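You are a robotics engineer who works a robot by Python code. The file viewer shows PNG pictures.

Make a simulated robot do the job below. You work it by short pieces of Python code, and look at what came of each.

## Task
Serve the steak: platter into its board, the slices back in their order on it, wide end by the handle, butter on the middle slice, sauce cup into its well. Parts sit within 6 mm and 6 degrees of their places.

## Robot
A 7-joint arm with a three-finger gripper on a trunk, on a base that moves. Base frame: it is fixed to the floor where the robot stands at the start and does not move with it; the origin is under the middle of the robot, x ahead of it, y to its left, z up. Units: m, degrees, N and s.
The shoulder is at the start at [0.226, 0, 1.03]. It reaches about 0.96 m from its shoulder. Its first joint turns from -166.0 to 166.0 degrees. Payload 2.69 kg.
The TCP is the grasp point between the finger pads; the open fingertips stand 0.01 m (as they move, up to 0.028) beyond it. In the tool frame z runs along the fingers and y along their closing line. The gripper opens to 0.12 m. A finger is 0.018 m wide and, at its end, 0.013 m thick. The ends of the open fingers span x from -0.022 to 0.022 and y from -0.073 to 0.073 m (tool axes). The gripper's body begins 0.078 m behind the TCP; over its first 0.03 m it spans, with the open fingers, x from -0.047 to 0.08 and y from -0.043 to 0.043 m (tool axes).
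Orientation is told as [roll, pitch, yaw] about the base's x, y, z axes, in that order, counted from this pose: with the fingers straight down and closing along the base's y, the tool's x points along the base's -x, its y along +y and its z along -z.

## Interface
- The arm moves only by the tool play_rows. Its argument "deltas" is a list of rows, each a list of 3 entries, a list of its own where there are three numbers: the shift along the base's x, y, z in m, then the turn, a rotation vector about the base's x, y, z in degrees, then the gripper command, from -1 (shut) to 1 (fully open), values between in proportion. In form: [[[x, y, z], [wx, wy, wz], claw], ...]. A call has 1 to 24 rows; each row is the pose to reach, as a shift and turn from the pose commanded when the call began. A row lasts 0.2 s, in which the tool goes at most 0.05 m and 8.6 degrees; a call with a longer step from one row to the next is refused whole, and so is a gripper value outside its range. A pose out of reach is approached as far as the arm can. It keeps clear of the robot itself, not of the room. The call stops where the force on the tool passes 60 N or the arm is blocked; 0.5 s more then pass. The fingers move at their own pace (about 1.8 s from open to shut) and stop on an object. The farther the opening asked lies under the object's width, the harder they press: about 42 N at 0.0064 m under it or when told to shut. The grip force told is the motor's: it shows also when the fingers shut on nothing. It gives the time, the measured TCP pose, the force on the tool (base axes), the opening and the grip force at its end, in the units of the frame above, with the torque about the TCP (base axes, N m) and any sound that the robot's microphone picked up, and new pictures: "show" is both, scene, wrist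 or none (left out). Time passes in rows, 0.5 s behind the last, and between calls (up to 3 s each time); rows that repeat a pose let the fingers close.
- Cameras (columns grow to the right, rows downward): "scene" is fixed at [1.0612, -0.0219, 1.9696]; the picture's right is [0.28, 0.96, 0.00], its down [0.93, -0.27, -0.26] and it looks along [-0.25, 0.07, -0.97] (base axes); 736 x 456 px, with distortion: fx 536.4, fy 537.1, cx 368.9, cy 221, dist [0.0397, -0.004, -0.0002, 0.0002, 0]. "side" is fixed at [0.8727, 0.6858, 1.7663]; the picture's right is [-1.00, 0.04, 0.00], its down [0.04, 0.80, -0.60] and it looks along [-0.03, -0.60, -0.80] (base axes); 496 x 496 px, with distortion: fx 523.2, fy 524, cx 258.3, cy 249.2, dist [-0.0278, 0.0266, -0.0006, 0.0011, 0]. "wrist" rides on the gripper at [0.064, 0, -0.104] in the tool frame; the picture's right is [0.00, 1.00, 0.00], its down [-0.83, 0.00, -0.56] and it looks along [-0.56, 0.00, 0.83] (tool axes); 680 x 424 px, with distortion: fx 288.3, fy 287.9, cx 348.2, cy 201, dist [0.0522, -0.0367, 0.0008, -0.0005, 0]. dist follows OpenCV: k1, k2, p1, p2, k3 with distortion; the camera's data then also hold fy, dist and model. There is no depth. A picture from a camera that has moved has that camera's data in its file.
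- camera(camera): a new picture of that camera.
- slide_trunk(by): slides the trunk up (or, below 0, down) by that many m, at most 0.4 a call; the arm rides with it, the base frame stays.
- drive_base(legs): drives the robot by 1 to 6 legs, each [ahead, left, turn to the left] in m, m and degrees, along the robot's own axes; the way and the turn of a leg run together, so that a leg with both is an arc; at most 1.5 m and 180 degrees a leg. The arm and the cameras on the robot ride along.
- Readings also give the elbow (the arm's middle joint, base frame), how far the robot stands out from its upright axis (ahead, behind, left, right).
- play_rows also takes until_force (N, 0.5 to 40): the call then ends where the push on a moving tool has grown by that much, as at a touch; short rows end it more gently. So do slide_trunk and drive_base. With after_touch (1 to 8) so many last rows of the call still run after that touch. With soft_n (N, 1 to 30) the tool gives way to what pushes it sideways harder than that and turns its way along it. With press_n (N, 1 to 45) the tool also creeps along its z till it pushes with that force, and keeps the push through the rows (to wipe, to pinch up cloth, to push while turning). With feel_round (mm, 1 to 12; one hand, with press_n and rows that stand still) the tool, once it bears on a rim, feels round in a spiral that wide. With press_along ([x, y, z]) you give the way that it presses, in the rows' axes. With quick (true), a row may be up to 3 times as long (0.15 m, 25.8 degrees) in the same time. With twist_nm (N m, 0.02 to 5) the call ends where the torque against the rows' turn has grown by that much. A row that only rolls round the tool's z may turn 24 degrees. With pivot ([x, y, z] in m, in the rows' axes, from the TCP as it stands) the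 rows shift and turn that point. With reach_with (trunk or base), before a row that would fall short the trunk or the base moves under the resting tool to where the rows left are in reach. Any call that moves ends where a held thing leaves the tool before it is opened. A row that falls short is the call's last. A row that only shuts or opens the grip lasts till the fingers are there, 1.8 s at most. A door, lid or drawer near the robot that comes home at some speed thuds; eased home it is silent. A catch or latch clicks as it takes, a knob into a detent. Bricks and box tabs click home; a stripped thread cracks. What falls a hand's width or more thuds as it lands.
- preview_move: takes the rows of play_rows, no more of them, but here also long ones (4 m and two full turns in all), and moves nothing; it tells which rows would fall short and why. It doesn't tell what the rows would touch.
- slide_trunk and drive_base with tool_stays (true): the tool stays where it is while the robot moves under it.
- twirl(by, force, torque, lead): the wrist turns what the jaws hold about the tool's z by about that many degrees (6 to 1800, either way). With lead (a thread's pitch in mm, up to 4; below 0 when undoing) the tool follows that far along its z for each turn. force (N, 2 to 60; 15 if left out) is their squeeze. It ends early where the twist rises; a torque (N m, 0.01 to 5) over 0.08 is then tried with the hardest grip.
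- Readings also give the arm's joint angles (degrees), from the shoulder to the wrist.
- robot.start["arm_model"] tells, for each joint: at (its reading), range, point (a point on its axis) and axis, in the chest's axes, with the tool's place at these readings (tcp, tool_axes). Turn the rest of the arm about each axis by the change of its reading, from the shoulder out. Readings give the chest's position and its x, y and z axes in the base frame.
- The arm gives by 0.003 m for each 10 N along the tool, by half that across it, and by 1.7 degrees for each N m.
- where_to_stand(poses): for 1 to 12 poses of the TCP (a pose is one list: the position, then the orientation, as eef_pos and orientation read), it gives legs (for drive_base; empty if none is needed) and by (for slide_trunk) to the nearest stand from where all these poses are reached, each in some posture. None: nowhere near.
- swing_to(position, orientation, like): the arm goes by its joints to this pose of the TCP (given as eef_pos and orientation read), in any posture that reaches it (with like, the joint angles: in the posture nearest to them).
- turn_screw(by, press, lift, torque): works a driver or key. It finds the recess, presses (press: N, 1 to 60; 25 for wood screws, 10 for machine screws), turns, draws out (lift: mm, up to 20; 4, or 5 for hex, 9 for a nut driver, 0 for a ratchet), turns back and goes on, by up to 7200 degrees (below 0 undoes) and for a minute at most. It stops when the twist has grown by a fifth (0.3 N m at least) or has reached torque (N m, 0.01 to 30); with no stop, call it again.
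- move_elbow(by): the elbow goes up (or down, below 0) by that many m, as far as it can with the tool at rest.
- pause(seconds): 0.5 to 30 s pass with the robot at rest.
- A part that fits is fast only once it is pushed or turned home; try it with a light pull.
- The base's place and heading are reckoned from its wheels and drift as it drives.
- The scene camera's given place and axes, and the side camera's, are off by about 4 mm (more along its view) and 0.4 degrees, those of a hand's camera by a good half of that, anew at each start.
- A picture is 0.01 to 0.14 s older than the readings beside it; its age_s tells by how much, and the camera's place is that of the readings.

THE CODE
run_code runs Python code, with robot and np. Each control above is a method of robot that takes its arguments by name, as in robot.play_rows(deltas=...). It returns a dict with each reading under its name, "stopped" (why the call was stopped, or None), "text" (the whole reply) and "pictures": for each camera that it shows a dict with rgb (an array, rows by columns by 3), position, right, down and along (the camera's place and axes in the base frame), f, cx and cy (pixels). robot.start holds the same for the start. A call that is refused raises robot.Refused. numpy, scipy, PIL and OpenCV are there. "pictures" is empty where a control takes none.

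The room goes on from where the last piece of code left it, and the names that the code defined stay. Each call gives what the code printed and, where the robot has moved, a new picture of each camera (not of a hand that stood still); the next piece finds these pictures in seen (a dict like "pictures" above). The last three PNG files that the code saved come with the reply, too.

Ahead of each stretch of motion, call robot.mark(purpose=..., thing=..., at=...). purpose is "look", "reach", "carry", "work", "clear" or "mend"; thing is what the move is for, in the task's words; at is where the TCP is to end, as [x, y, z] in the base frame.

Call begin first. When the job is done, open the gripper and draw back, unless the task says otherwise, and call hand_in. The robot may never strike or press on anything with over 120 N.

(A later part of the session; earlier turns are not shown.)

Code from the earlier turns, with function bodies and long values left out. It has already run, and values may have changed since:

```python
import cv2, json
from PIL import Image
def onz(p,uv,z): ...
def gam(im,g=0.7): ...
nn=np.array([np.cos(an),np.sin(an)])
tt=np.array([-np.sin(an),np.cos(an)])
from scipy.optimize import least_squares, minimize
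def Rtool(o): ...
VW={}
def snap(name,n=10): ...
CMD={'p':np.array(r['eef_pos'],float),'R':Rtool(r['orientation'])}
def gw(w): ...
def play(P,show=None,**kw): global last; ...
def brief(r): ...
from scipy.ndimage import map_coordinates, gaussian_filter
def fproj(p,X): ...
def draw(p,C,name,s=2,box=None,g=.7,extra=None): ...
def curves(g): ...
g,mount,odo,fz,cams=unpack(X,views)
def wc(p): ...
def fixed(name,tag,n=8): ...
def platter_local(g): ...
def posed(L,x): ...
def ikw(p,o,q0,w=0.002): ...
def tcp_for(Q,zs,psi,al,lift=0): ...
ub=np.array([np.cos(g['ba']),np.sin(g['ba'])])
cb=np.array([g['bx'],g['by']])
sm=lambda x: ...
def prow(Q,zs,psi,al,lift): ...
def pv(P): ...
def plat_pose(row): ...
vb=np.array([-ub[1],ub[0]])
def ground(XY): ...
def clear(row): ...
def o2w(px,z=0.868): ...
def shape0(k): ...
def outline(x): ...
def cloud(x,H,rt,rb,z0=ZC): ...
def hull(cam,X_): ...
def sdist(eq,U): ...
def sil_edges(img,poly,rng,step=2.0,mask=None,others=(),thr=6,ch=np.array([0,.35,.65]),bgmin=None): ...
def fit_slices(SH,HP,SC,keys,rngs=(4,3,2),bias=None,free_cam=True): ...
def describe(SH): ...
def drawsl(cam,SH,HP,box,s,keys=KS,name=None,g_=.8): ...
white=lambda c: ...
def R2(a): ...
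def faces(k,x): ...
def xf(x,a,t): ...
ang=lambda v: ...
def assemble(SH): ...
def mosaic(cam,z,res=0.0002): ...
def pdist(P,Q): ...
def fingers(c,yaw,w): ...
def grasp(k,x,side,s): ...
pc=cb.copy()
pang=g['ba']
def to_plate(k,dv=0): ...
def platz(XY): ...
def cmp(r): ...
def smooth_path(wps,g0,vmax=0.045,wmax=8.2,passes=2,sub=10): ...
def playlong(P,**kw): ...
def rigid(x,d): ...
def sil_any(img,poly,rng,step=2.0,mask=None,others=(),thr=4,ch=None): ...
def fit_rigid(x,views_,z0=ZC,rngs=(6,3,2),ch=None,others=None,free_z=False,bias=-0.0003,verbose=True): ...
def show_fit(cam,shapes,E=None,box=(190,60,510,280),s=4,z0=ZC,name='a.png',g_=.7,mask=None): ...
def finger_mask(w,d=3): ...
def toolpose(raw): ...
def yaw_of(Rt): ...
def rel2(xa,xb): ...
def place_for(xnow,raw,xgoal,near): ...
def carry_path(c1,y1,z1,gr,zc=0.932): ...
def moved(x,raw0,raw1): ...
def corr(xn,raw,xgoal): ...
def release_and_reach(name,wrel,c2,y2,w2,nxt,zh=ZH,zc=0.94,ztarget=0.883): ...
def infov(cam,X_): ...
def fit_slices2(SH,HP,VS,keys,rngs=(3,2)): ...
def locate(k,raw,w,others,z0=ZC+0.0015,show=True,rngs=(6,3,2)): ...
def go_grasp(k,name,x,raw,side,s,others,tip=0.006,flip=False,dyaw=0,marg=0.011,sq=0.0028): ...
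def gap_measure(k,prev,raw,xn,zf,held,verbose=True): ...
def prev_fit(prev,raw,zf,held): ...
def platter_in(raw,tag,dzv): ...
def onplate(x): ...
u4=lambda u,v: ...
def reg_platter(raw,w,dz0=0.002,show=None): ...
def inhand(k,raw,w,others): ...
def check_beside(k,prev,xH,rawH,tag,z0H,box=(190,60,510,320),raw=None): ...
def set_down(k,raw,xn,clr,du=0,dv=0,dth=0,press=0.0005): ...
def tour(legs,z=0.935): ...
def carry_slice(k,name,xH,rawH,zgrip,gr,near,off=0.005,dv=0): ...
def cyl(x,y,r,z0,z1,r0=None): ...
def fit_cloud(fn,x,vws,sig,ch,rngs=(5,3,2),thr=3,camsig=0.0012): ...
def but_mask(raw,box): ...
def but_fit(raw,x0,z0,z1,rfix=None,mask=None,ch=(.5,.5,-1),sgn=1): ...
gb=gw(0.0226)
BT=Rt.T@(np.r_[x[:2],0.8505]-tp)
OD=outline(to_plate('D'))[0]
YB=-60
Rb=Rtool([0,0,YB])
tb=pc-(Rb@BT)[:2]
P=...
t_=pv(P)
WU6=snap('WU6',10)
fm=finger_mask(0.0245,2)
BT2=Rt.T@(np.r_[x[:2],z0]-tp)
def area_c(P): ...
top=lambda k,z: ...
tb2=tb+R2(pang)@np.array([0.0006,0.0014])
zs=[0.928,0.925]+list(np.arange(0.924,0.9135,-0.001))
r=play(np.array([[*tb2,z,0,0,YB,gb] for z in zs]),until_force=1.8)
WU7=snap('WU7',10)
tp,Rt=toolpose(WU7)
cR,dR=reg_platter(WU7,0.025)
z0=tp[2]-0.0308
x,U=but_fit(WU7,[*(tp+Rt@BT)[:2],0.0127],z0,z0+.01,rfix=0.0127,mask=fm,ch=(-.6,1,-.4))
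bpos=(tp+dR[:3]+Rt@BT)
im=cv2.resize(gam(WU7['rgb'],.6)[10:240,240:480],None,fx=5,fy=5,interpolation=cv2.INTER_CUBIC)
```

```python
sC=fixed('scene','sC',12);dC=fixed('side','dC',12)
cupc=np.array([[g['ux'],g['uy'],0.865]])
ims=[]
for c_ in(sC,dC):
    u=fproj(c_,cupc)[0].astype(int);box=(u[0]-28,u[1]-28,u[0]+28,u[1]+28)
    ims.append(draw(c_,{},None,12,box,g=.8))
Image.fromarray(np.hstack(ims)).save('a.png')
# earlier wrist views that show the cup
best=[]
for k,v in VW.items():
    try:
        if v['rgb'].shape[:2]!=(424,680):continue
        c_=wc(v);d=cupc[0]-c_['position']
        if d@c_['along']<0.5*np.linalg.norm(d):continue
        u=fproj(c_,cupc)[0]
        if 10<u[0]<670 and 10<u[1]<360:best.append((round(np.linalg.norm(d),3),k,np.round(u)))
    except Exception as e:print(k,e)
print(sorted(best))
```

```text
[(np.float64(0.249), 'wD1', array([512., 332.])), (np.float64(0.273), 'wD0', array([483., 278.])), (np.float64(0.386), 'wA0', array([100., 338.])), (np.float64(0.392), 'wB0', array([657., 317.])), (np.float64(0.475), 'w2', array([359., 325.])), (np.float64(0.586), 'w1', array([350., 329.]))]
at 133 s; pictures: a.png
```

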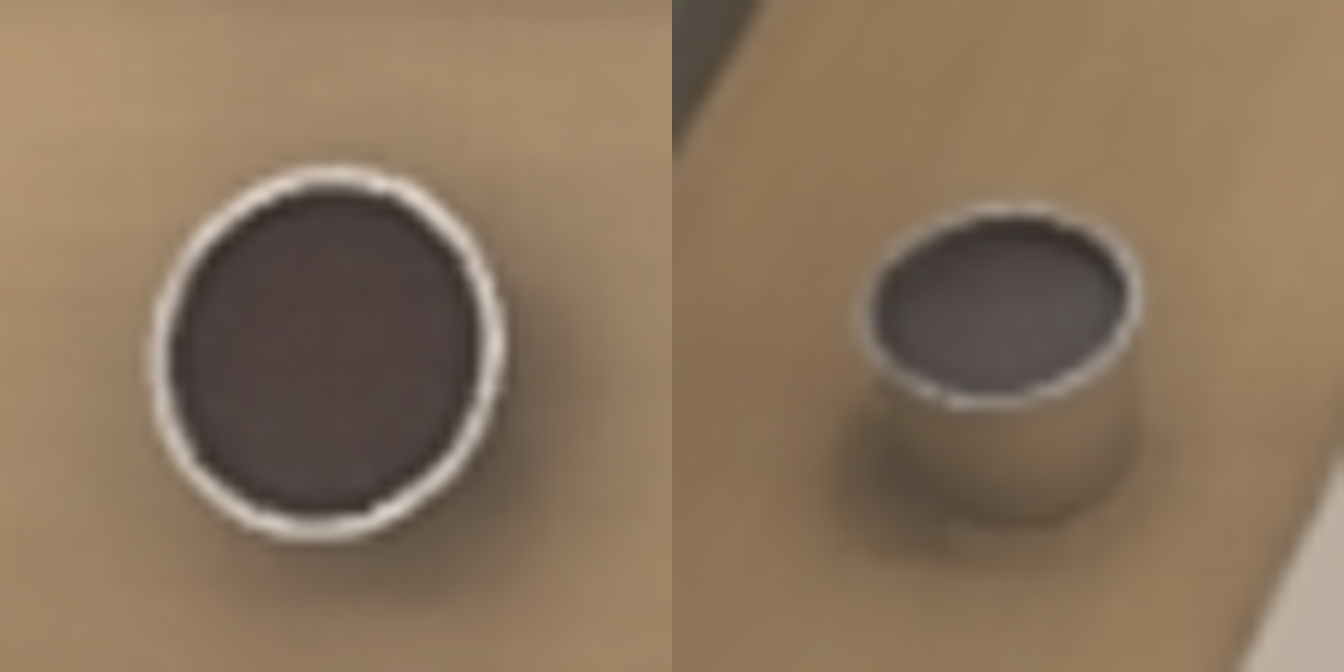

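```python
ux,uy=g['ux'],g['uy']
def cupm(x,y,r,z1,r0,z0=0.8387):return [cyl(x,y,r,z0,z1,r0),cyl(x,y,r,z1-1e-5,z1)]
ims=[]
for c_,h,s in((sC,28,10),(dC,28,10),(wc(VW['wD0']),56,5),(wc(VW['wA0']),56,5),(wc(VW['w2']),28,10),(wc(VW['wD1']),56,5)):
    u=fproj(c_,cupc)[0].astype(int);box=(u[0]-h,u[1]-h,u[0]+h,u[1]+h)
    ims.append(show_fit(c_,cupm(ux,uy,0.030,0.8784,0.024),None,box,s,name=None,g_=.8))
Image.fromarray(np.vstack([np.hstack(ims[:3]),np.hstack(ims[3:])])).save('a.png')
CMD['p']=np.array([*tb2,0.9222]);CMD['R']=Rtool([0,0,YB]);CMD['yaw']=YB
cu=np.array([ux,uy])
for y in(-15,-30,-45,-60,-75,-105):
    P=smooth_path([([*tb2,0.95],YB),([*(cu+[-.02,.04]),0.95],y),([*cu,0.925],y),([*cu,0.88],y)],gb)
    print(y,len(P),pv(P))
well=cb+g['wo']*ub[:2];print(well,ub,vb,nn,tt)
```

```text
-15 15 every row is in reach
-30 15 every row is in reach
-45 15 every row is in reach
-60 15 every row is in reach
-75 15 every row is in reach
-105 15 every row is in reach
[0.7568 0.0311] [0.2668 0.9638] [-0.9638  0.2668] [ 0.9516 -0.3074] [0.3074 0.9516]
at 133 s; pictures: scene, wrist, side, a.png
```

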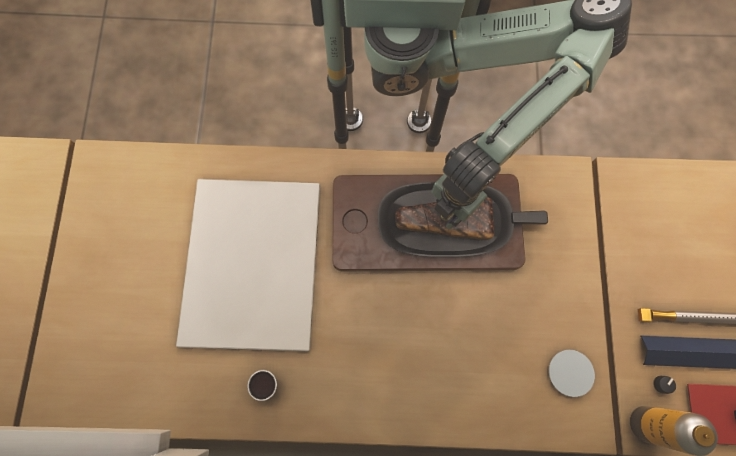

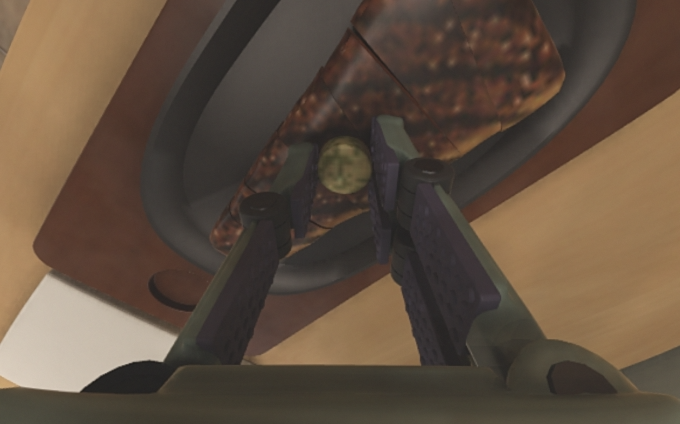

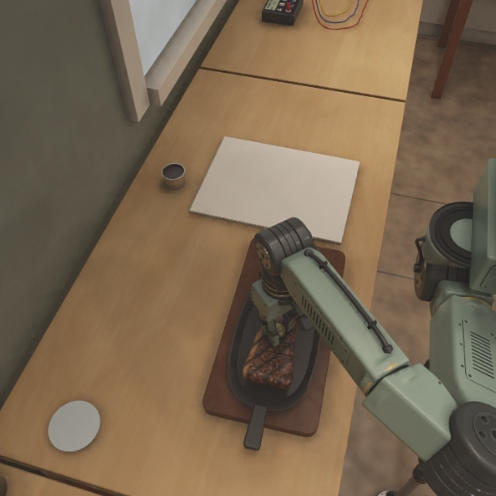

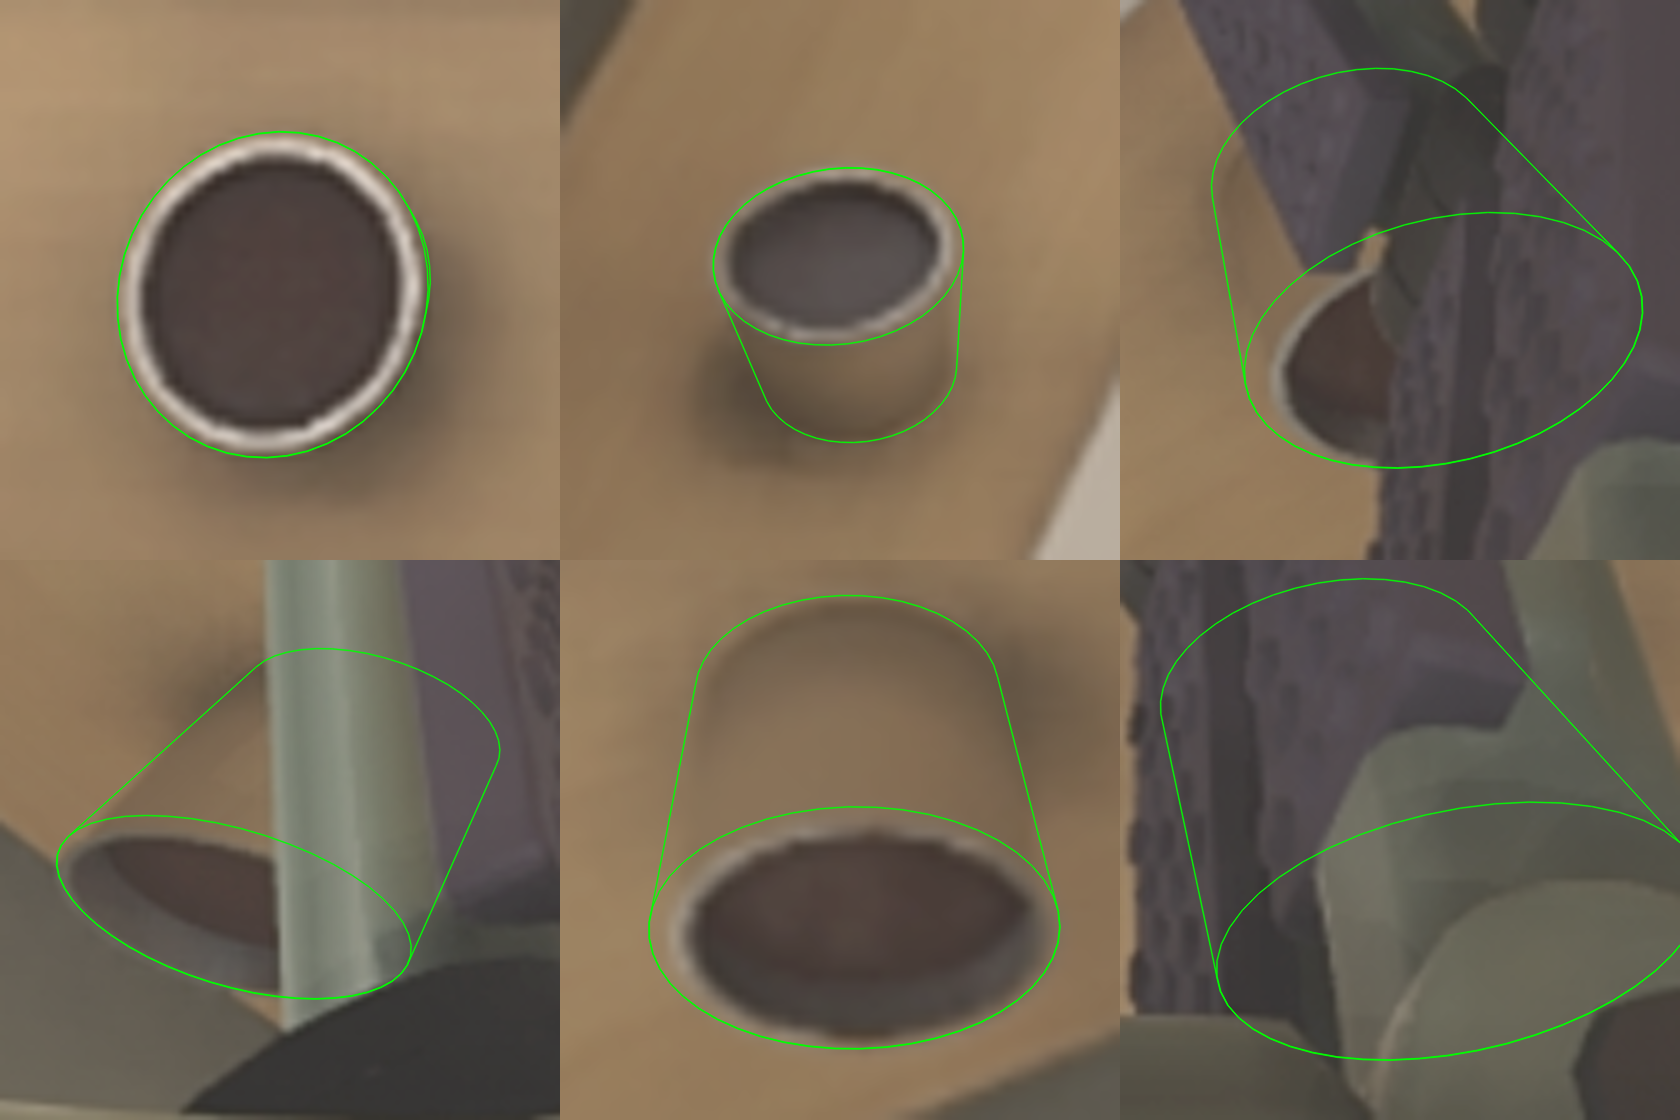

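```python
p0=CMD['p'].copy();gr=gw(0.040)
robot.mark(purpose='clear',thing='butter',at=[float(p0[0]),float(p0[1]),0.955])
r=play(np.array([[*p0,0,0,YB,gr],[*p0[:2],p0[2]+0.007,0,0,YB,gr],[*p0[:2],p0[2]+0.02,0,0,YB,gr],[*p0[:2],0.955,0,0,YB,gr]]));brief(r);assert r['stopped'] is None
RB=snap('rel_butter',8)
robot.mark(purpose='reach',thing='sauce cup',at=[float(ux),float(uy),0.885])
dv=(cu-p0[:2])/np.linalg.norm(cu-p0[:2])
P=smooth_path([([*(p0[:2]+dv*.05),0.96],YB),([*(cu-dv*.04),0.955],YB),([*cu,0.922],YB,None,0.03)],gr)
gc=gw(0.085);P[2:,6]=gc
t_=pv(P);print(len(P),t_);assert t_.startswith('every')
r=play(P);brief(r);cmp(r)
WK=snap('WK0',10);tp,Rt=toolpose(WK);print(tp)
show_fit(wc(WK),cupm(ux,uy,0.0285,0.8784,0.0235),None,(200,40,500,290),4,name='a.png',g_=.8);
cR,dR=reg_platter(RB,0.04)
x,U=but_fit(RB,[*(pc-dR[:2]),0.0127],0.8885-dR[2],0.8985-dR[2],mask=finger_mask(0.04,2),ch=(-.6,1,-.4))
print(x,len(U),np.round((x[:2]+dR[:2]-pc)@R2(pang)*1e3,1))
show_fit(cR,[cyl(*pc,.0127,.8885,.8985)],None,(200,0,520,260),4,name='b.png',g_=.7);
```

```text
t 135.1 pos [0.8069, 0.2193, 0.9552] ori [0.1, 0.1, -60.3] F [0.7, -0.3, -0.8] T [0.0, 0.0, -0.01] w 0.0404 gf 0.0 q [-96.8, 107.7, 66.4, 135.9, -119.0, -92.8, -1.1] elbow [0.6083, 0.5164, 1.1568] trunk [-0.611, 0.002] stop None
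["joints allow a turn about the tool's z of: [180.0, -20.0]"]
14 every row is in reach
t 138.3 pos [1.0276, -0.2299, 0.9227] ori [0.1, 0.2, -60.2] F [-0.4, -0.3, -0.5] T [0.0, -0.02, 0.0] w 0.0852 gf 0.0 q [-4.6, 103.8, 94.5, 51.5, -103.4, -95.3, -4.5] elbow [0.8432, 0.0778, 1.1193] trunk [-0.611, 0.002] stop None
["joints allow a turn about the tool's z of: [170.0, -170.0]"]
meas-cmd mm [-0.8  0.1  0.7] deg [ 0.22  0.01 -0.2 ]
[ 1.0272 -0.2299  0.9234]
view shift on platter mm [-0.  -0.3 -3.3] deg 0.2 n 63 rms 0.59
[0.8067 0.2166 0.0128] 40 [-0.2  1. ]
at 138 s; pictures: scene, wrist, side, a.png, b.png
```

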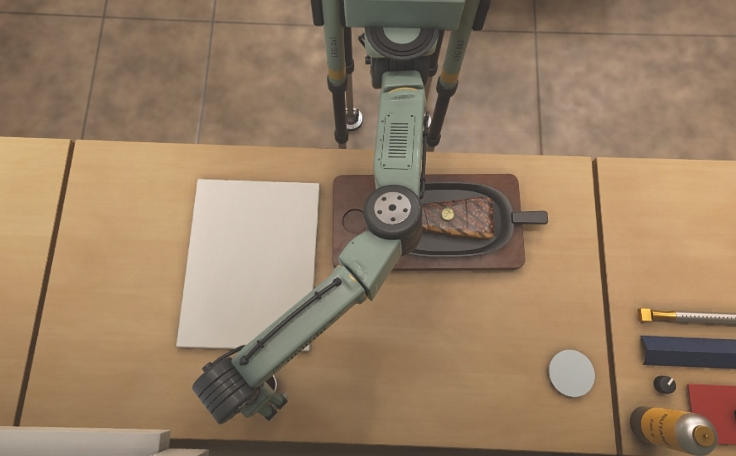

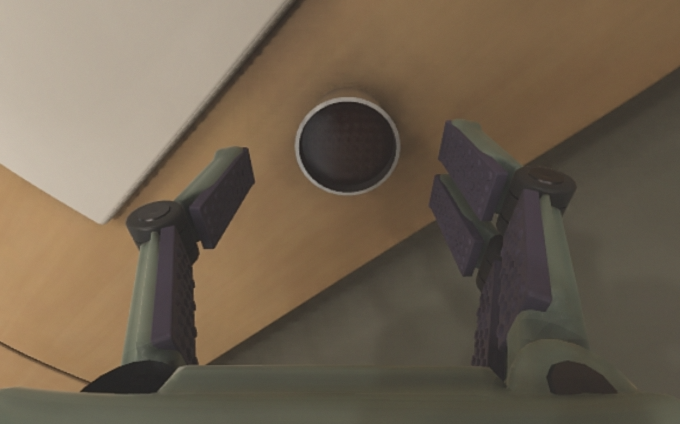

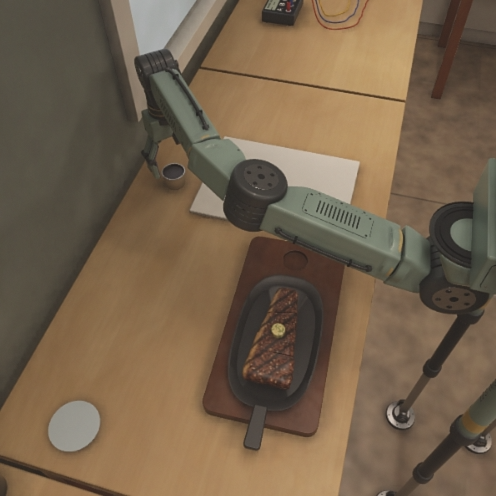

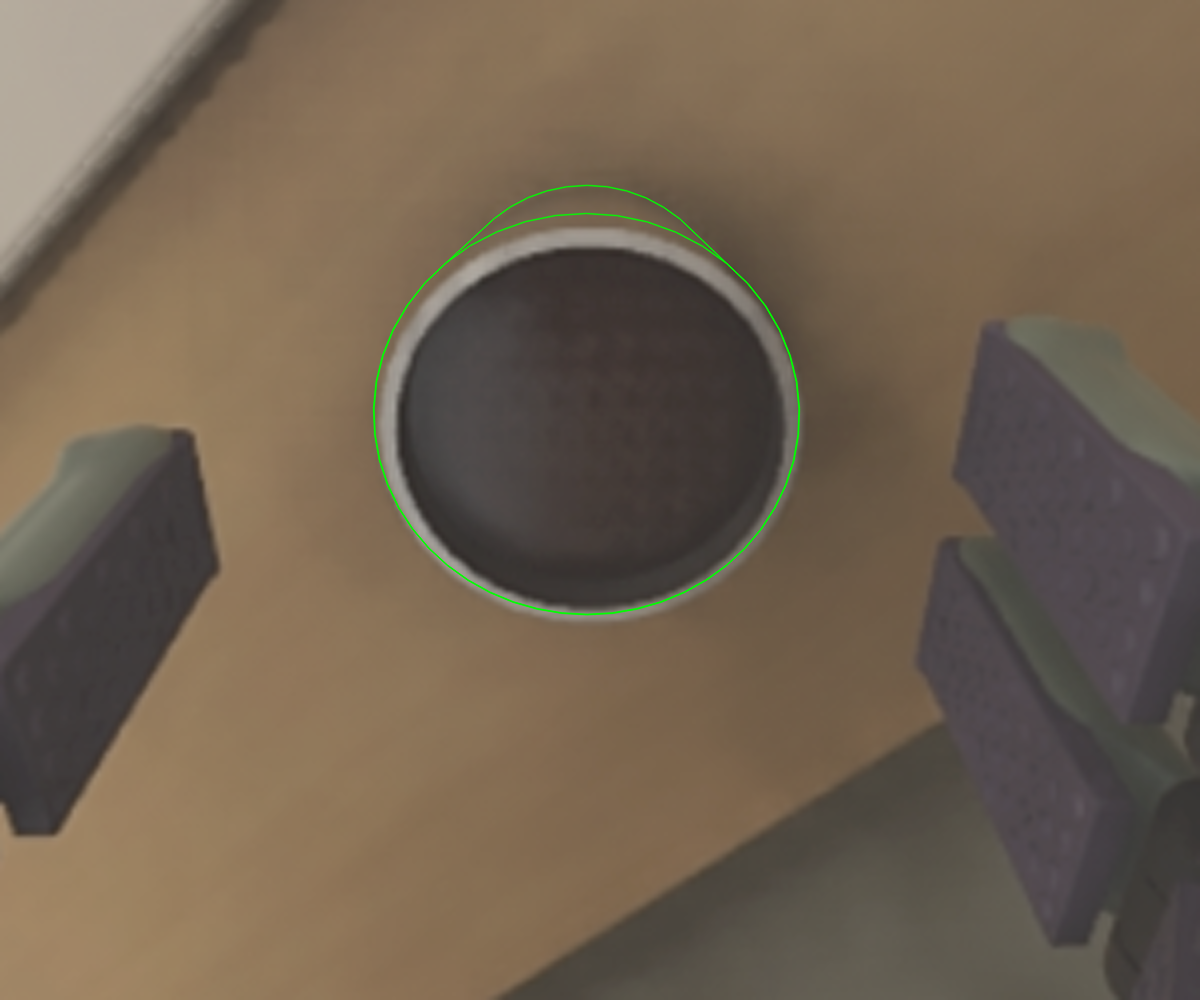

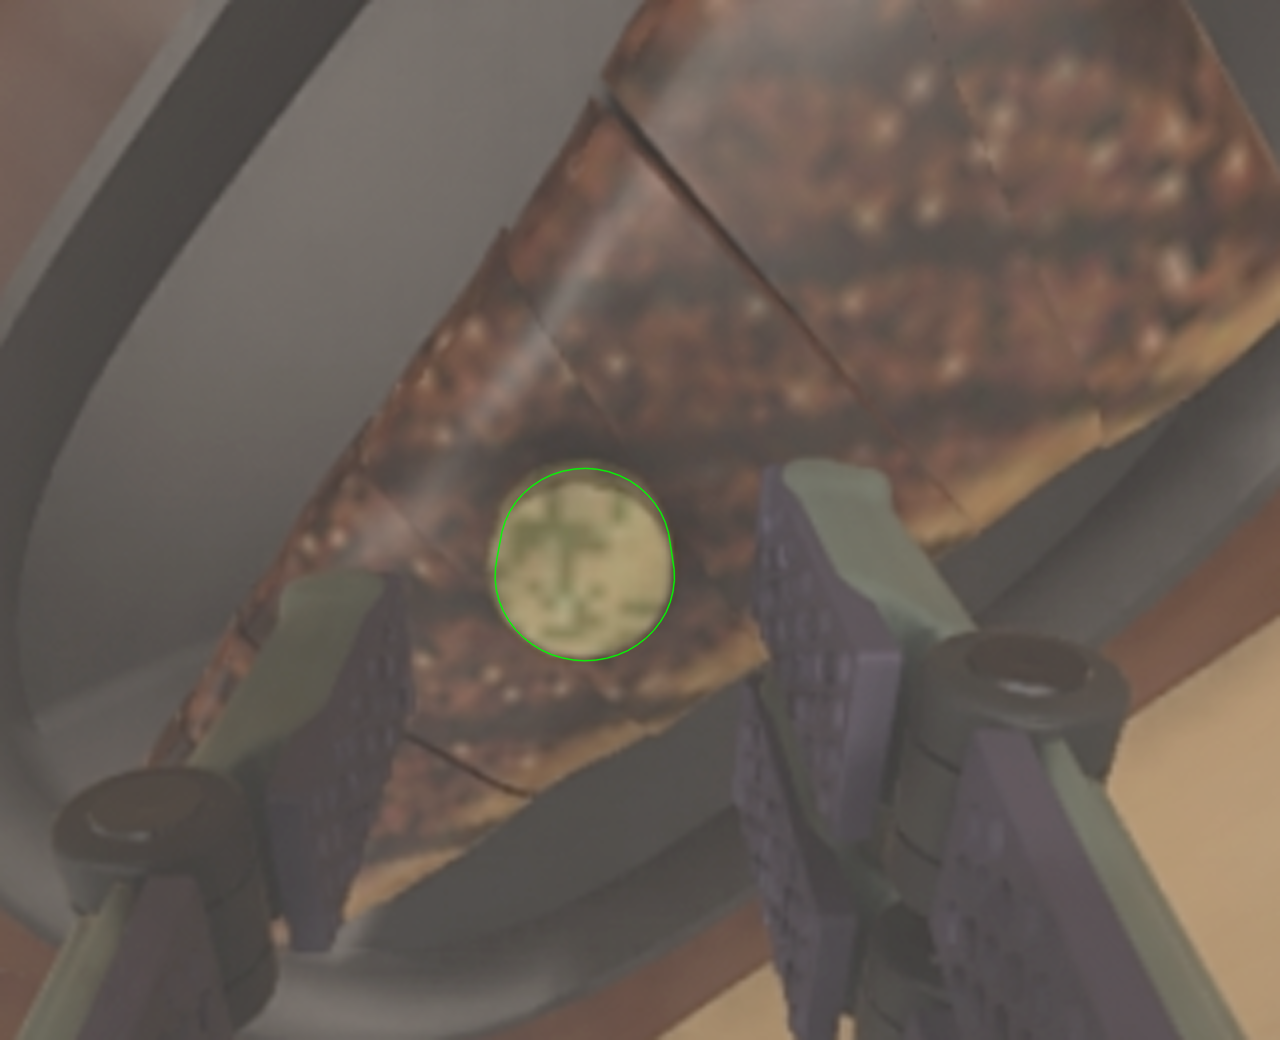

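```python
def ring_fit(raw,c,x0,z,ch,sgn,mask=None,rfix=None,rngs=(5,3,1.5),thr=3):
    img=gaussian_filter(raw['f32'],(.5,.5,0))@np.array(ch)*sgn;x=np.array(x0,float)
    t=np.linspace(0,2*np.pi,120,endpoint=False)
    for rng in rngs:
        X=np.c_[x[0]+x[2]*np.cos(t),x[1]+x[2]*np.sin(t),np.full(120,z)];P=fproj(c,X);T=np.roll(P,-1,0)-np.roll(P,1,0);N=np.c_[T[:,1],-T[:,0]];N/=np.linalg.norm(N,axis=1,keepdims=True);N*=np.sign(((P-P.mean(0))*N).sum(1))[:,None];U=[]
        for p,n in zip(P,N):
            if not(3<p[0]<img.shape[1]-4 and 3<p[1]<img.shape[0]-4):continue
            if mask is not None and mask[int(p[1]),int(p[0])]:continue
            ss=np.arange(-rng,rng+.01,.2);q=p+ss[:,None]*n
            f=lambda q:map_coordinates(img,[q[:,1],q[:,0]],order=1);pr=f(q-.6*n)-f(q+.6*n);j=np.argmax(pr)
            if j in(0,len(ss)-1) or pr[j]<thr:continue
            wv=np.clip(pr-.6*pr[j],0,None);U.append(p+n*(wv@ss/wv.sum()))
        U=np.array(U);W=onz(c,U,z)[:,:2]
        s=least_squares(lambda x:np.r_[(np.linalg.norm(W-x[:2],axis=1)-x[2])/.0002,0 if rfix is None else (x[2]-rfix)/1e-6],x,x_scale=.001,loss='soft_l1');x=s.x
    return x,U,np.sqrt(np.mean(s.fun[:-1]**2))*.2
c=wc(WK);tp,Rt=toolpose(WK)
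for z in(0.8784,0.881):
    xi,Ui,e1=ring_fit(WK,c,[ux+.001,uy-.001,0.026],z,(0,.3,.7),-1);xo,Uo,e2=ring_fit(WK,c,[xi[0],xi[1],xi[2]+.002],z,(0,0,1),1,rngs=(2,1.5))
    print(z,np.round(xi,4),np.round(xo,4),len(Ui),len(Uo),round(e1,2),round(e2,2),'tool',np.round(Rt.T@(np.r_[xi[:2],z]-tp)*1e3,1))
for nm,c_ in(('sC',sC),('dC',dC)):
    xi_,U_,e=ring_fit(c_,c_,[ux,uy,0.026],0.8784,(0,.3,.7),-1,rngs=(2,1.5));print(nm,np.round(xi_,4),round(e,2))
show_fit(c,cupm(xi[0],xi[1],xo[2],z,0.0235,z-.04),np.r_[Ui,Uo],(270,70,430,210),7,name='a.png',g_=.8);
```

```text
0.8784 [ 1.0296 -0.231   0.0262] [ 1.0296 -0.231   0.0283] 120 120 0.07 0.06 tool [-2.2  1.4 45. ]
0.881 [ 1.029  -0.23    0.0257] [ 1.029  -0.23    0.0278] 120 120 0.06 0.06 tool [-1.1  1.4 42.4]
sC [ 1.0282 -0.2302  0.0252] 0.17
dC [ 1.0296 -0.2307  0.0248] 0.44
at 138 s; pictures: a.png
```

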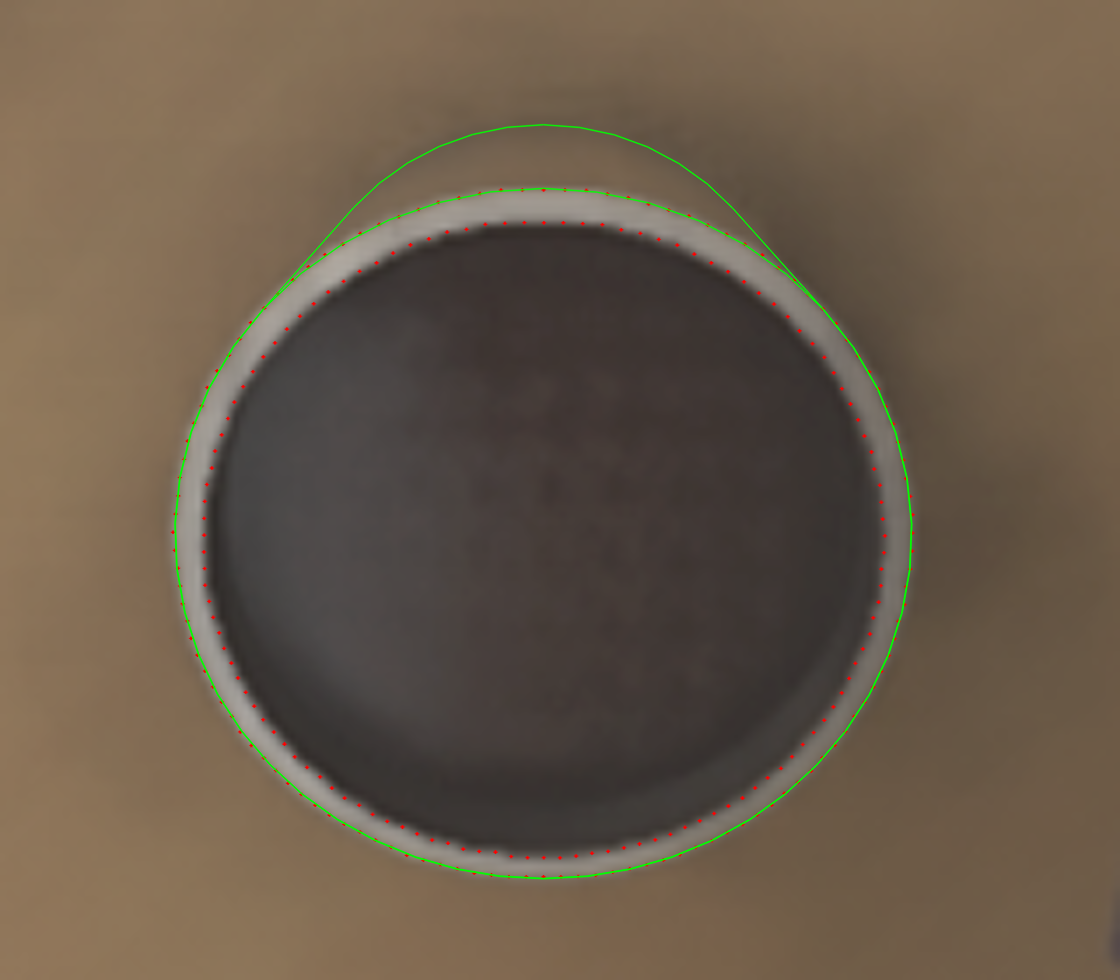

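```python
off=(Rt@np.array([-0.0012,0.0014,0]))[:2];ck=cu+off;print(ck)
ZK=0.8845
robot.mark(purpose='reach',thing='sauce cup',at=[float(ck[0]),float(ck[1]),ZK])
gk=gw(0.0512)
P=np.array([[*ck,0.912,0,0,YB,gc],[*ck,0.897,0,0,YB,gc],[*ck,0.888,0,0,YB,gc],[*ck,ZK,0,0,YB,gc],[*ck,ZK,0,0,YB,gk],[*ck,ZK,0,0,YB,gk]])
r=play(P);brief(r);cmp(r)
WK1=snap('WK1',10);c=wc(WK1);tp,Rt=toolpose(WK1);print(tp)
for z in(0.8784,0.881,0.883):
    x0=(tp+Rt@np.array([0,0,0.004]))
    xi,Ui,e1=ring_fit(WK1,c,[x0[0],x0[1],0.0257],z,(0,.3,.7),-1,mask=finger_mask(0.055,2),rngs=(8,4,2))
    print(z,np.round(xi,4),len(Ui),round(e1,2),'tool',np.round(Rt.T@(np.r_[xi[:2],z]-tp)*1e3,1))
show_fit(c,[],Ui,(200,80,500,330),4,name='a.png',g_=.8);
```

```text
[ 1.0302 -0.2303]
t 140.3 pos [1.0285, -0.2291, 0.8851] ori [0.1, 0.1, -60.2] F [-0.3, 0.5, -0.1] T [0.01, 0.04, 0.03] w 0.0537 gf 7.1 q [-5.6, 101.2, 96.1, 53.8, -102.4, -91.8, -5.4] elbow [0.8499, 0.081, 1.103] trunk [-0.611, 0.002] stop None
['mean force: [-0.12, 0.32, 0.56]', "joints allow a turn about the tool's z of: [170.0, -170.0]"]
meas-cmd mm [-1.7  1.2  0.6] deg [ 0.14 -0.04 -0.2 ]
[ 1.0302 -0.2296  0.8854]
0.8784 [ 1.0309 -0.2309  0.0264] 87 0.06 tool [-1.4 -0.1  7. ]
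0.881 [ 1.0302 -0.2295  0.0257] 87 0.06 tool [ 0.1 -0.   4.4]
0.883 [ 1.0296 -0.2285  0.0253] 87 0.06 tool [ 1.2 -0.   2.4]
at 140 s; pictures: scene, wrist, side, a.png
```

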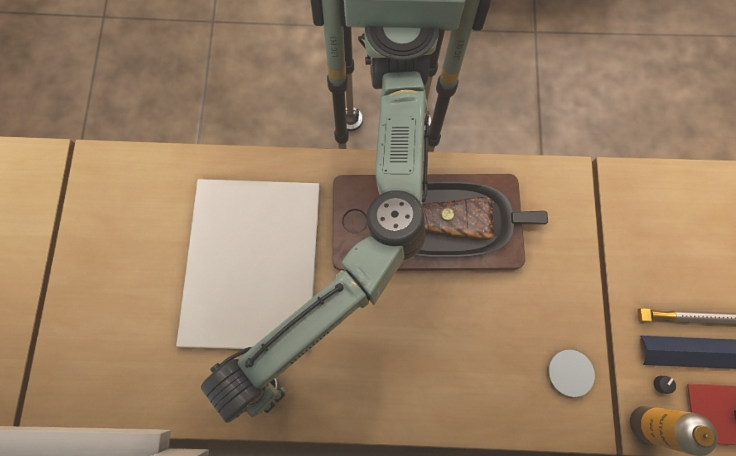

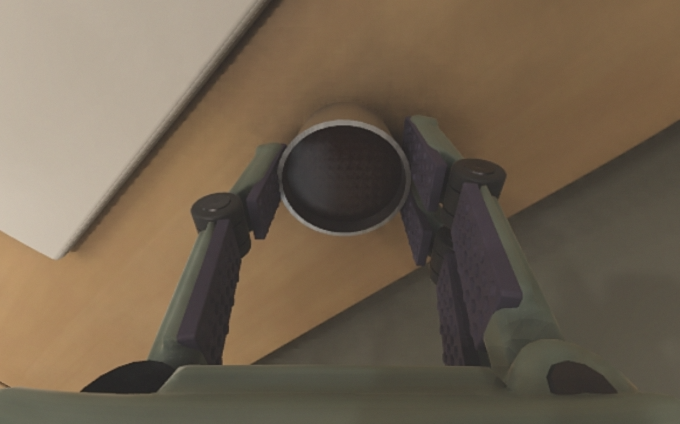

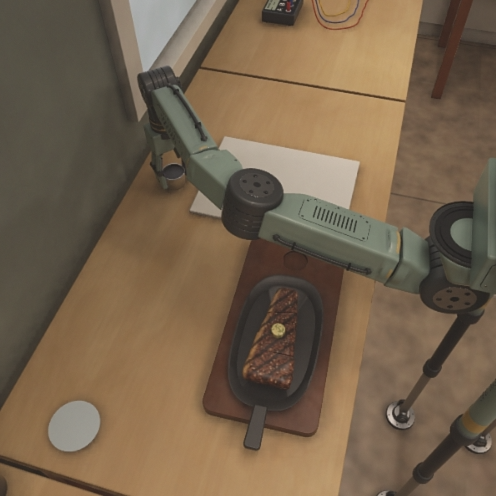

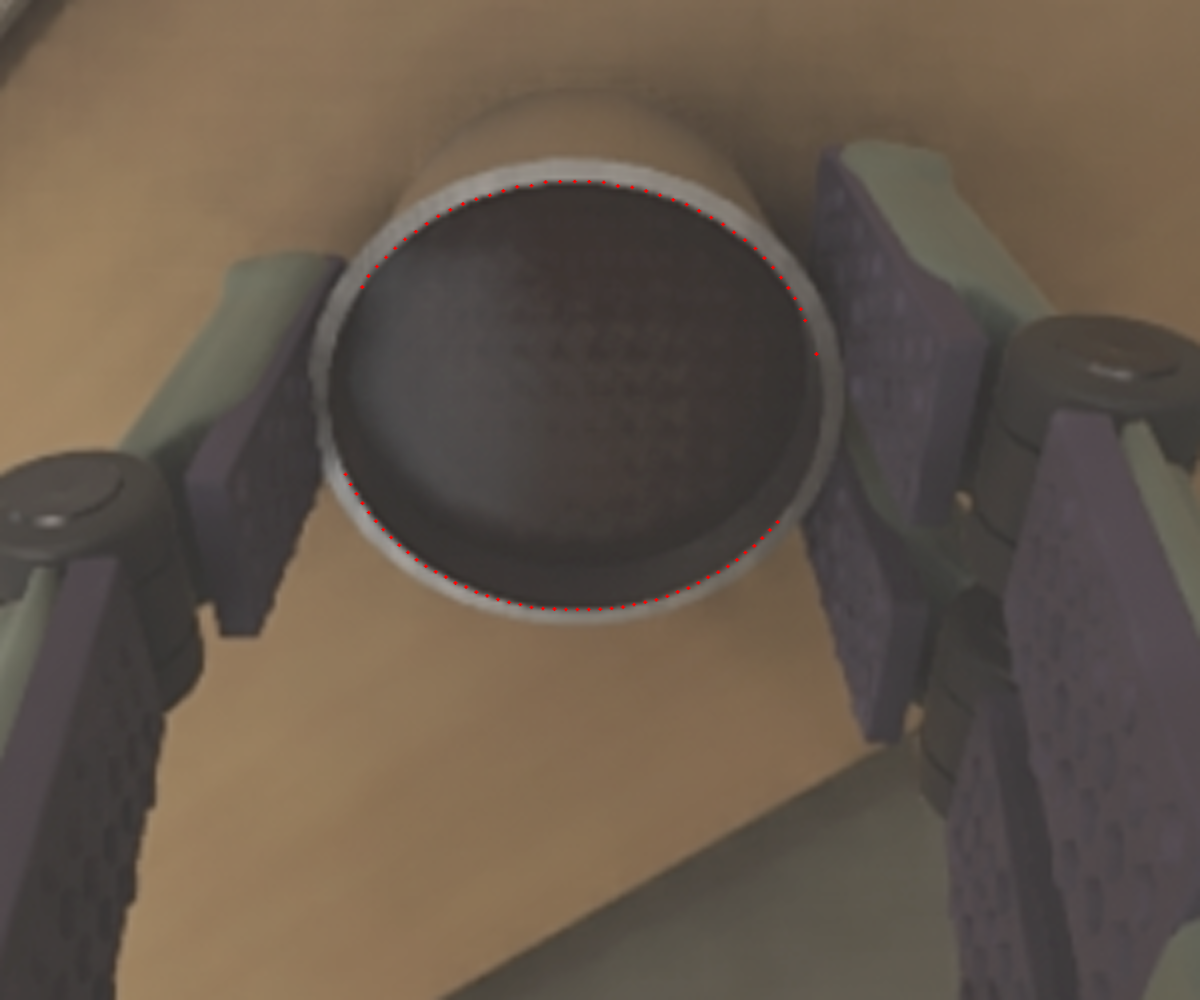

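```python
YW=-90;gk=gw(0.0478)
def mj(t):t=np.clip(t,0,1);return t**3*(10-15*t+6*t*t)
n=19;ts=np.arange(1,n+1)/n;ZW=0.9175
s=mj((ts-0.10)/0.84)
z=ZK+(0.936-ZK)*mj(ts/0.36)+(ZW-0.936)*mj((ts-0.70)/0.30)
P=np.c_[ck+(well-ck)*s[:,None],z,np.zeros((n,2)),YB+(YW-YB)*s,np.full(n,gk)]
P=np.r_[[[*ck,ZK,0,0,YB,gk]],P]
print(np.round(P[:,[0,1,2,5]],4));print(np.abs(np.diff(P[:,:3],axis=0)).max(),np.linalg.norm(np.diff(P[:,:3],axis=0),axis=1).max(),np.linalg.norm(np.diff(P[:,:3],2,axis=0),axis=1).max()/.04)
t_=pv(P);print(t_)
if t_.startswith('every') and np.linalg.norm(np.diff(P[:,:3],axis=0),axis=1).max()<0.05:
    robot.mark(purpose='carry',thing='sauce cup',at=[float(well[0]),float(well[1]),0.901])
    r=play(P);brief(r);cmp(r)
    WK2=snap('WK2',10);c=wc(WK2);tp,Rt=toolpose(WK2);print(tp)
    draw(c,{k:v for k,v in curves(g).items() if k in('board','well','wellbot','recess')},'a.png',2,g=.7);
```

```text
[[  1.0302  -0.2303   0.8845 -60.    ]
 [  1.0302  -0.2303   0.8858 -60.    ]
 [  1.0302  -0.2303   0.8924 -60.0001]
 [  1.0294  -0.2295   0.9044 -60.0883]
 [  1.0251  -0.2255   0.9183 -60.5556]
 [  1.0155  -0.2163   0.9296 -61.6077]
 [  0.9999  -0.2013   0.9352 -63.3275]
 [  0.9783  -0.1807   0.936  -65.6966]
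 [  0.9517  -0.1552   0.936  -68.6151]
 [  0.9215  -0.1264   0.936  -71.9235]
 [  0.8896  -0.0959   0.936  -75.4229]
 [  0.858   -0.0656   0.936  -78.8958]
 [  0.8285  -0.0375   0.936  -82.1277]
 [  0.803   -0.0131   0.936  -84.927 ]
 [  0.7828   0.0063   0.9357 -87.1466]
 [  0.7686   0.0199   0.933  -88.7045]
 [  0.7604   0.0277   0.9277 -89.6043]
 [  0.7572   0.0308   0.9219 -89.9568]
 [  0.7568   0.0311   0.9183 -90.    ]
 [  0.7568   0.0311   0.9175 -90.    ]]
0.031886445364763594 0.044123203851581715 0.2538533300512697
every row is in reach
t 145.2 pos [0.7569, 0.0314, 0.9187] ori [-0.1, 0.1, -90.1] F [0.4, 0.5, -1.2] T [-0.02, -0.02, 0.02] w 0.0537 gf 24.4 q [-58.6, 105.8, 71.7, 139.3, -114.0, -89.6, -10.8] elbow [0.7922, 0.3935, 1.1403] trunk [-0.611, 0.002] stop None
["joints allow a turn about the tool's z of: [190.0, -170.0]"]
meas-cmd mm [0.1 0.3 1.2] deg [ 0.1  0.1 -0.1]
[0.7562 0.0325 0.9184]
at 145 s; pictures: scene, wrist, side, a.png
```

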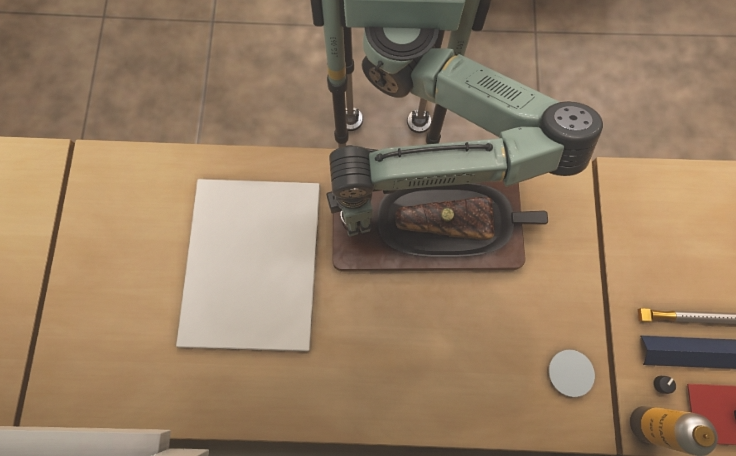

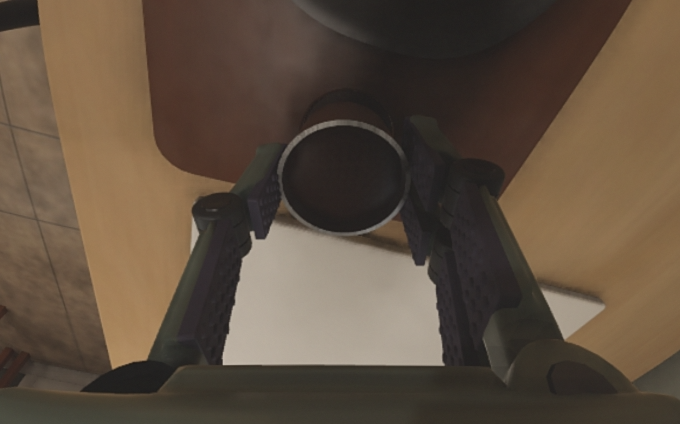

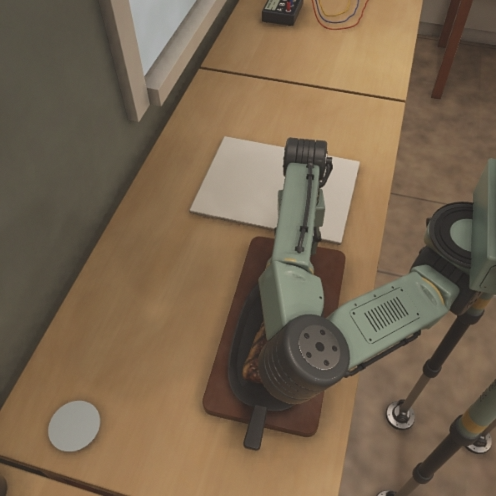

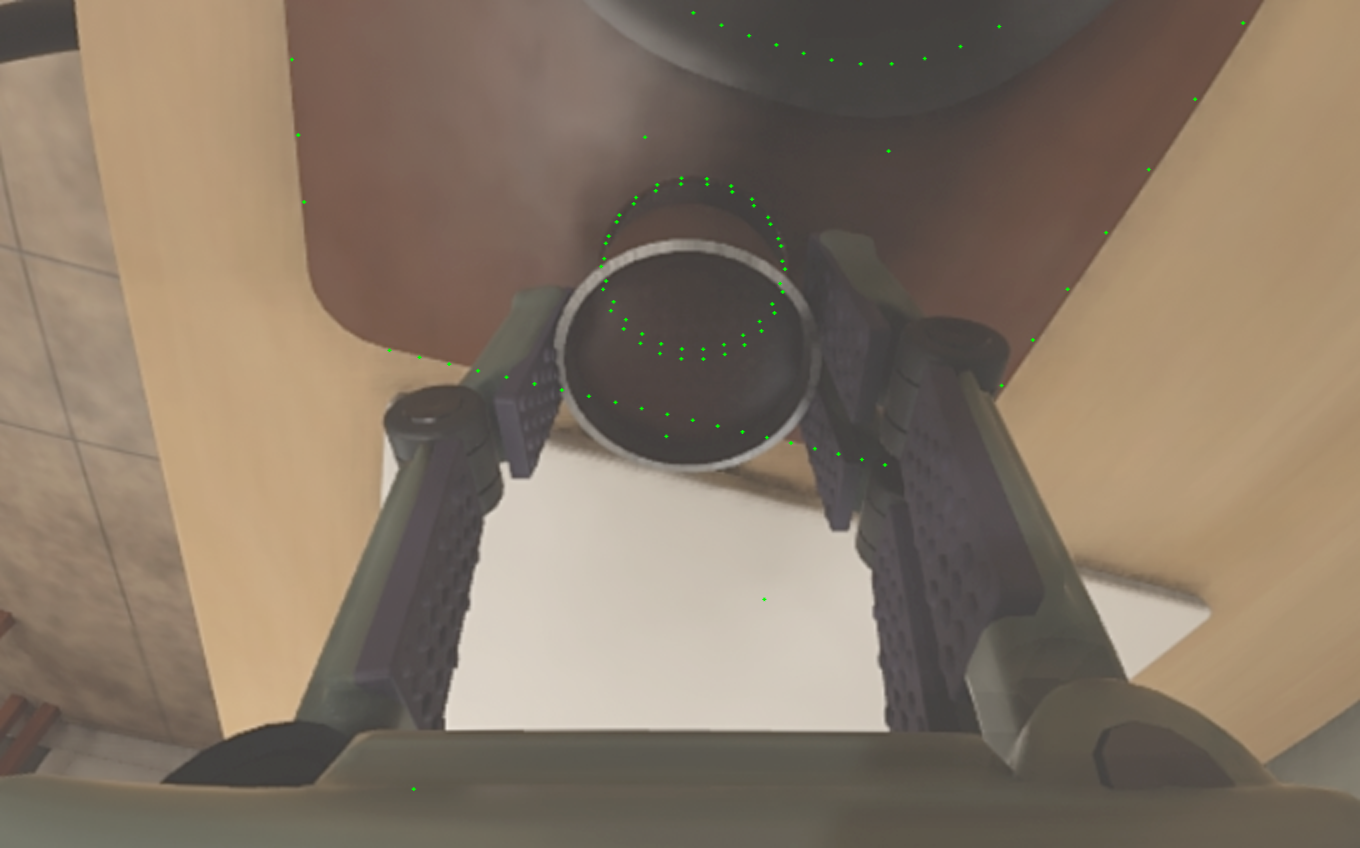

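```python
def cup_in_tool(raw):
    c=wc(raw);tp,Rt=toolpose(raw);x0=tp+Rt@np.array([0,0,0.0044])
    xi,Ui,e1=ring_fit(raw,c,[x0[0],x0[1],0.0257],x0[2],(0,.3,.7),-1,mask=finger_mask(0.055,2),rngs=(4,2))
    print('cup rim r',round(xi[2],4),'tool',np.round(Rt.T@(np.r_[xi[:2],x0[2]]-tp)*1e3,1),round(e1,2));return xi
def reg_board(raw,w):
    c=wc(raw);m=finger_mask(w,5);img=gaussian_filter(raw['f32'],(.6,.6,0))@np.array([.2,.8,0])
    B0=cb+g['bo']*ub;A_,B_=g['bA'],g['bB'];L=[]
    for u in np.arange(-A_+.025,-A_+.2,.003):
        for sg in(1,-1):L.append((B0+u*ub+sg*B_*vb,sg*vb))
    for v in np.arange(-B_+.025,B_-.025,.003):L.append((B0-A_*ub+v*vb,-ub))
    P=np.array([[*a,g['bz']] for a,b in L]);N=np.array([[*b,0] for a,b in L]);d=np.array([0,0,0.002,0])
    def mv(d,P):
        Q=P.copy();Q[:,:2]=(P[:,:2]-well)@R2(d[3]).T+well;return Q+d[:3]
    for rng in(6,3,2):
        Q=mv(d,P);idx=[];U=[];NR=[];ss=np.arange(-rng,rng+.01,.25)
        for i in range(len(P)):
            if (Q[i]-c['position'])@c['along']<.05:continue
            u=fproj(c,Q[i][None])[0]
            if not(8<u[0]<671 and 8<u[1]<415) or m[int(u[1]),int(u[0])] or (((u-[345,178])/[72,64])**2).sum()<1:continue
            t=fproj(c,(Q[i]+.001*np.array([-N[i,1],N[i,0],0]))[None])[0]-u;n=np.array([t[1],-t[0]])/np.linalg.norm(t);n*=np.sign(n@(fproj(c,(Q[i]+.001*N[i])[None])[0]-u))
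            q=u+ss[:,None]*n;f=lambda q:map_coordinates(img,[q[:,1],q[:,0]],order=1);pr=f(q+.7*n)-f(q-.7*n);j=np.argmax(pr)
            if j in(0,len(ss)-1) or pr[j]<5:continue
            wv=np.clip(pr-.6*pr[j],0,None);idx.append(i);U.append(u+n*(wv@ss/wv.sum()));NR.append(n)
        U=np.array(U);NR=np.array(NR)
        s=least_squares(lambda d:np.r_[((fproj(c,mv(d,P[idx]))-U)*NR).sum(1)/.6,d/[.003,.003,.004,.01]],d,x_scale=.001,loss='soft_l1');d=s.x
    print('board shift mm',np.round(d[:3]*1e3,1),'deg',round(np.degrees(d[3]),2),len(U),'rms',round(np.sqrt(np.mean(s.fun[:-4]**2))*.6,2));return d,U
xi=cup_in_tool(WK2);d,U=reg_board(WK2,0.055)
wl=well+d[:2];zb=g['bz']+d[2];print('well',wl,zb,'cup',xi[:2],np.round((wl-xi[:2])*1e3,1))
zr=tp[2]-0.0044
im=show_fit(c,[cyl(*wl,g['wr'],zb-1e-5,zb),cyl(*xi[:2],0.0278,zr-.04,zr,0.0235),cyl(*xi[:2],0.0235,zb-1e-5,zb)],None,(280,70,420,170),9,name='a.png',g_=.5)
a=WK2['f32'][70:170,280:420];a=np.clip((a-a.min())/(75-a.min()),0,1)
Image.fromarray(cv2.resize((a*255).astype(np.uint8),None,fx=9,fy=9,interpolation=cv2.INTER_CUBIC)).save('b.png')
```

```text
cup rim r 0.0257 tool [ 0.1 -0.1  4.4] 0.1
board shift mm [0.7 1.6 1.8] deg -0.03 52 rms 0.08
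well [0.7575 0.0327] 0.8608452090095317 cup [0.7561 0.0325] [1.5 0.2]
at 145 s; pictures: a.png, b.png
```

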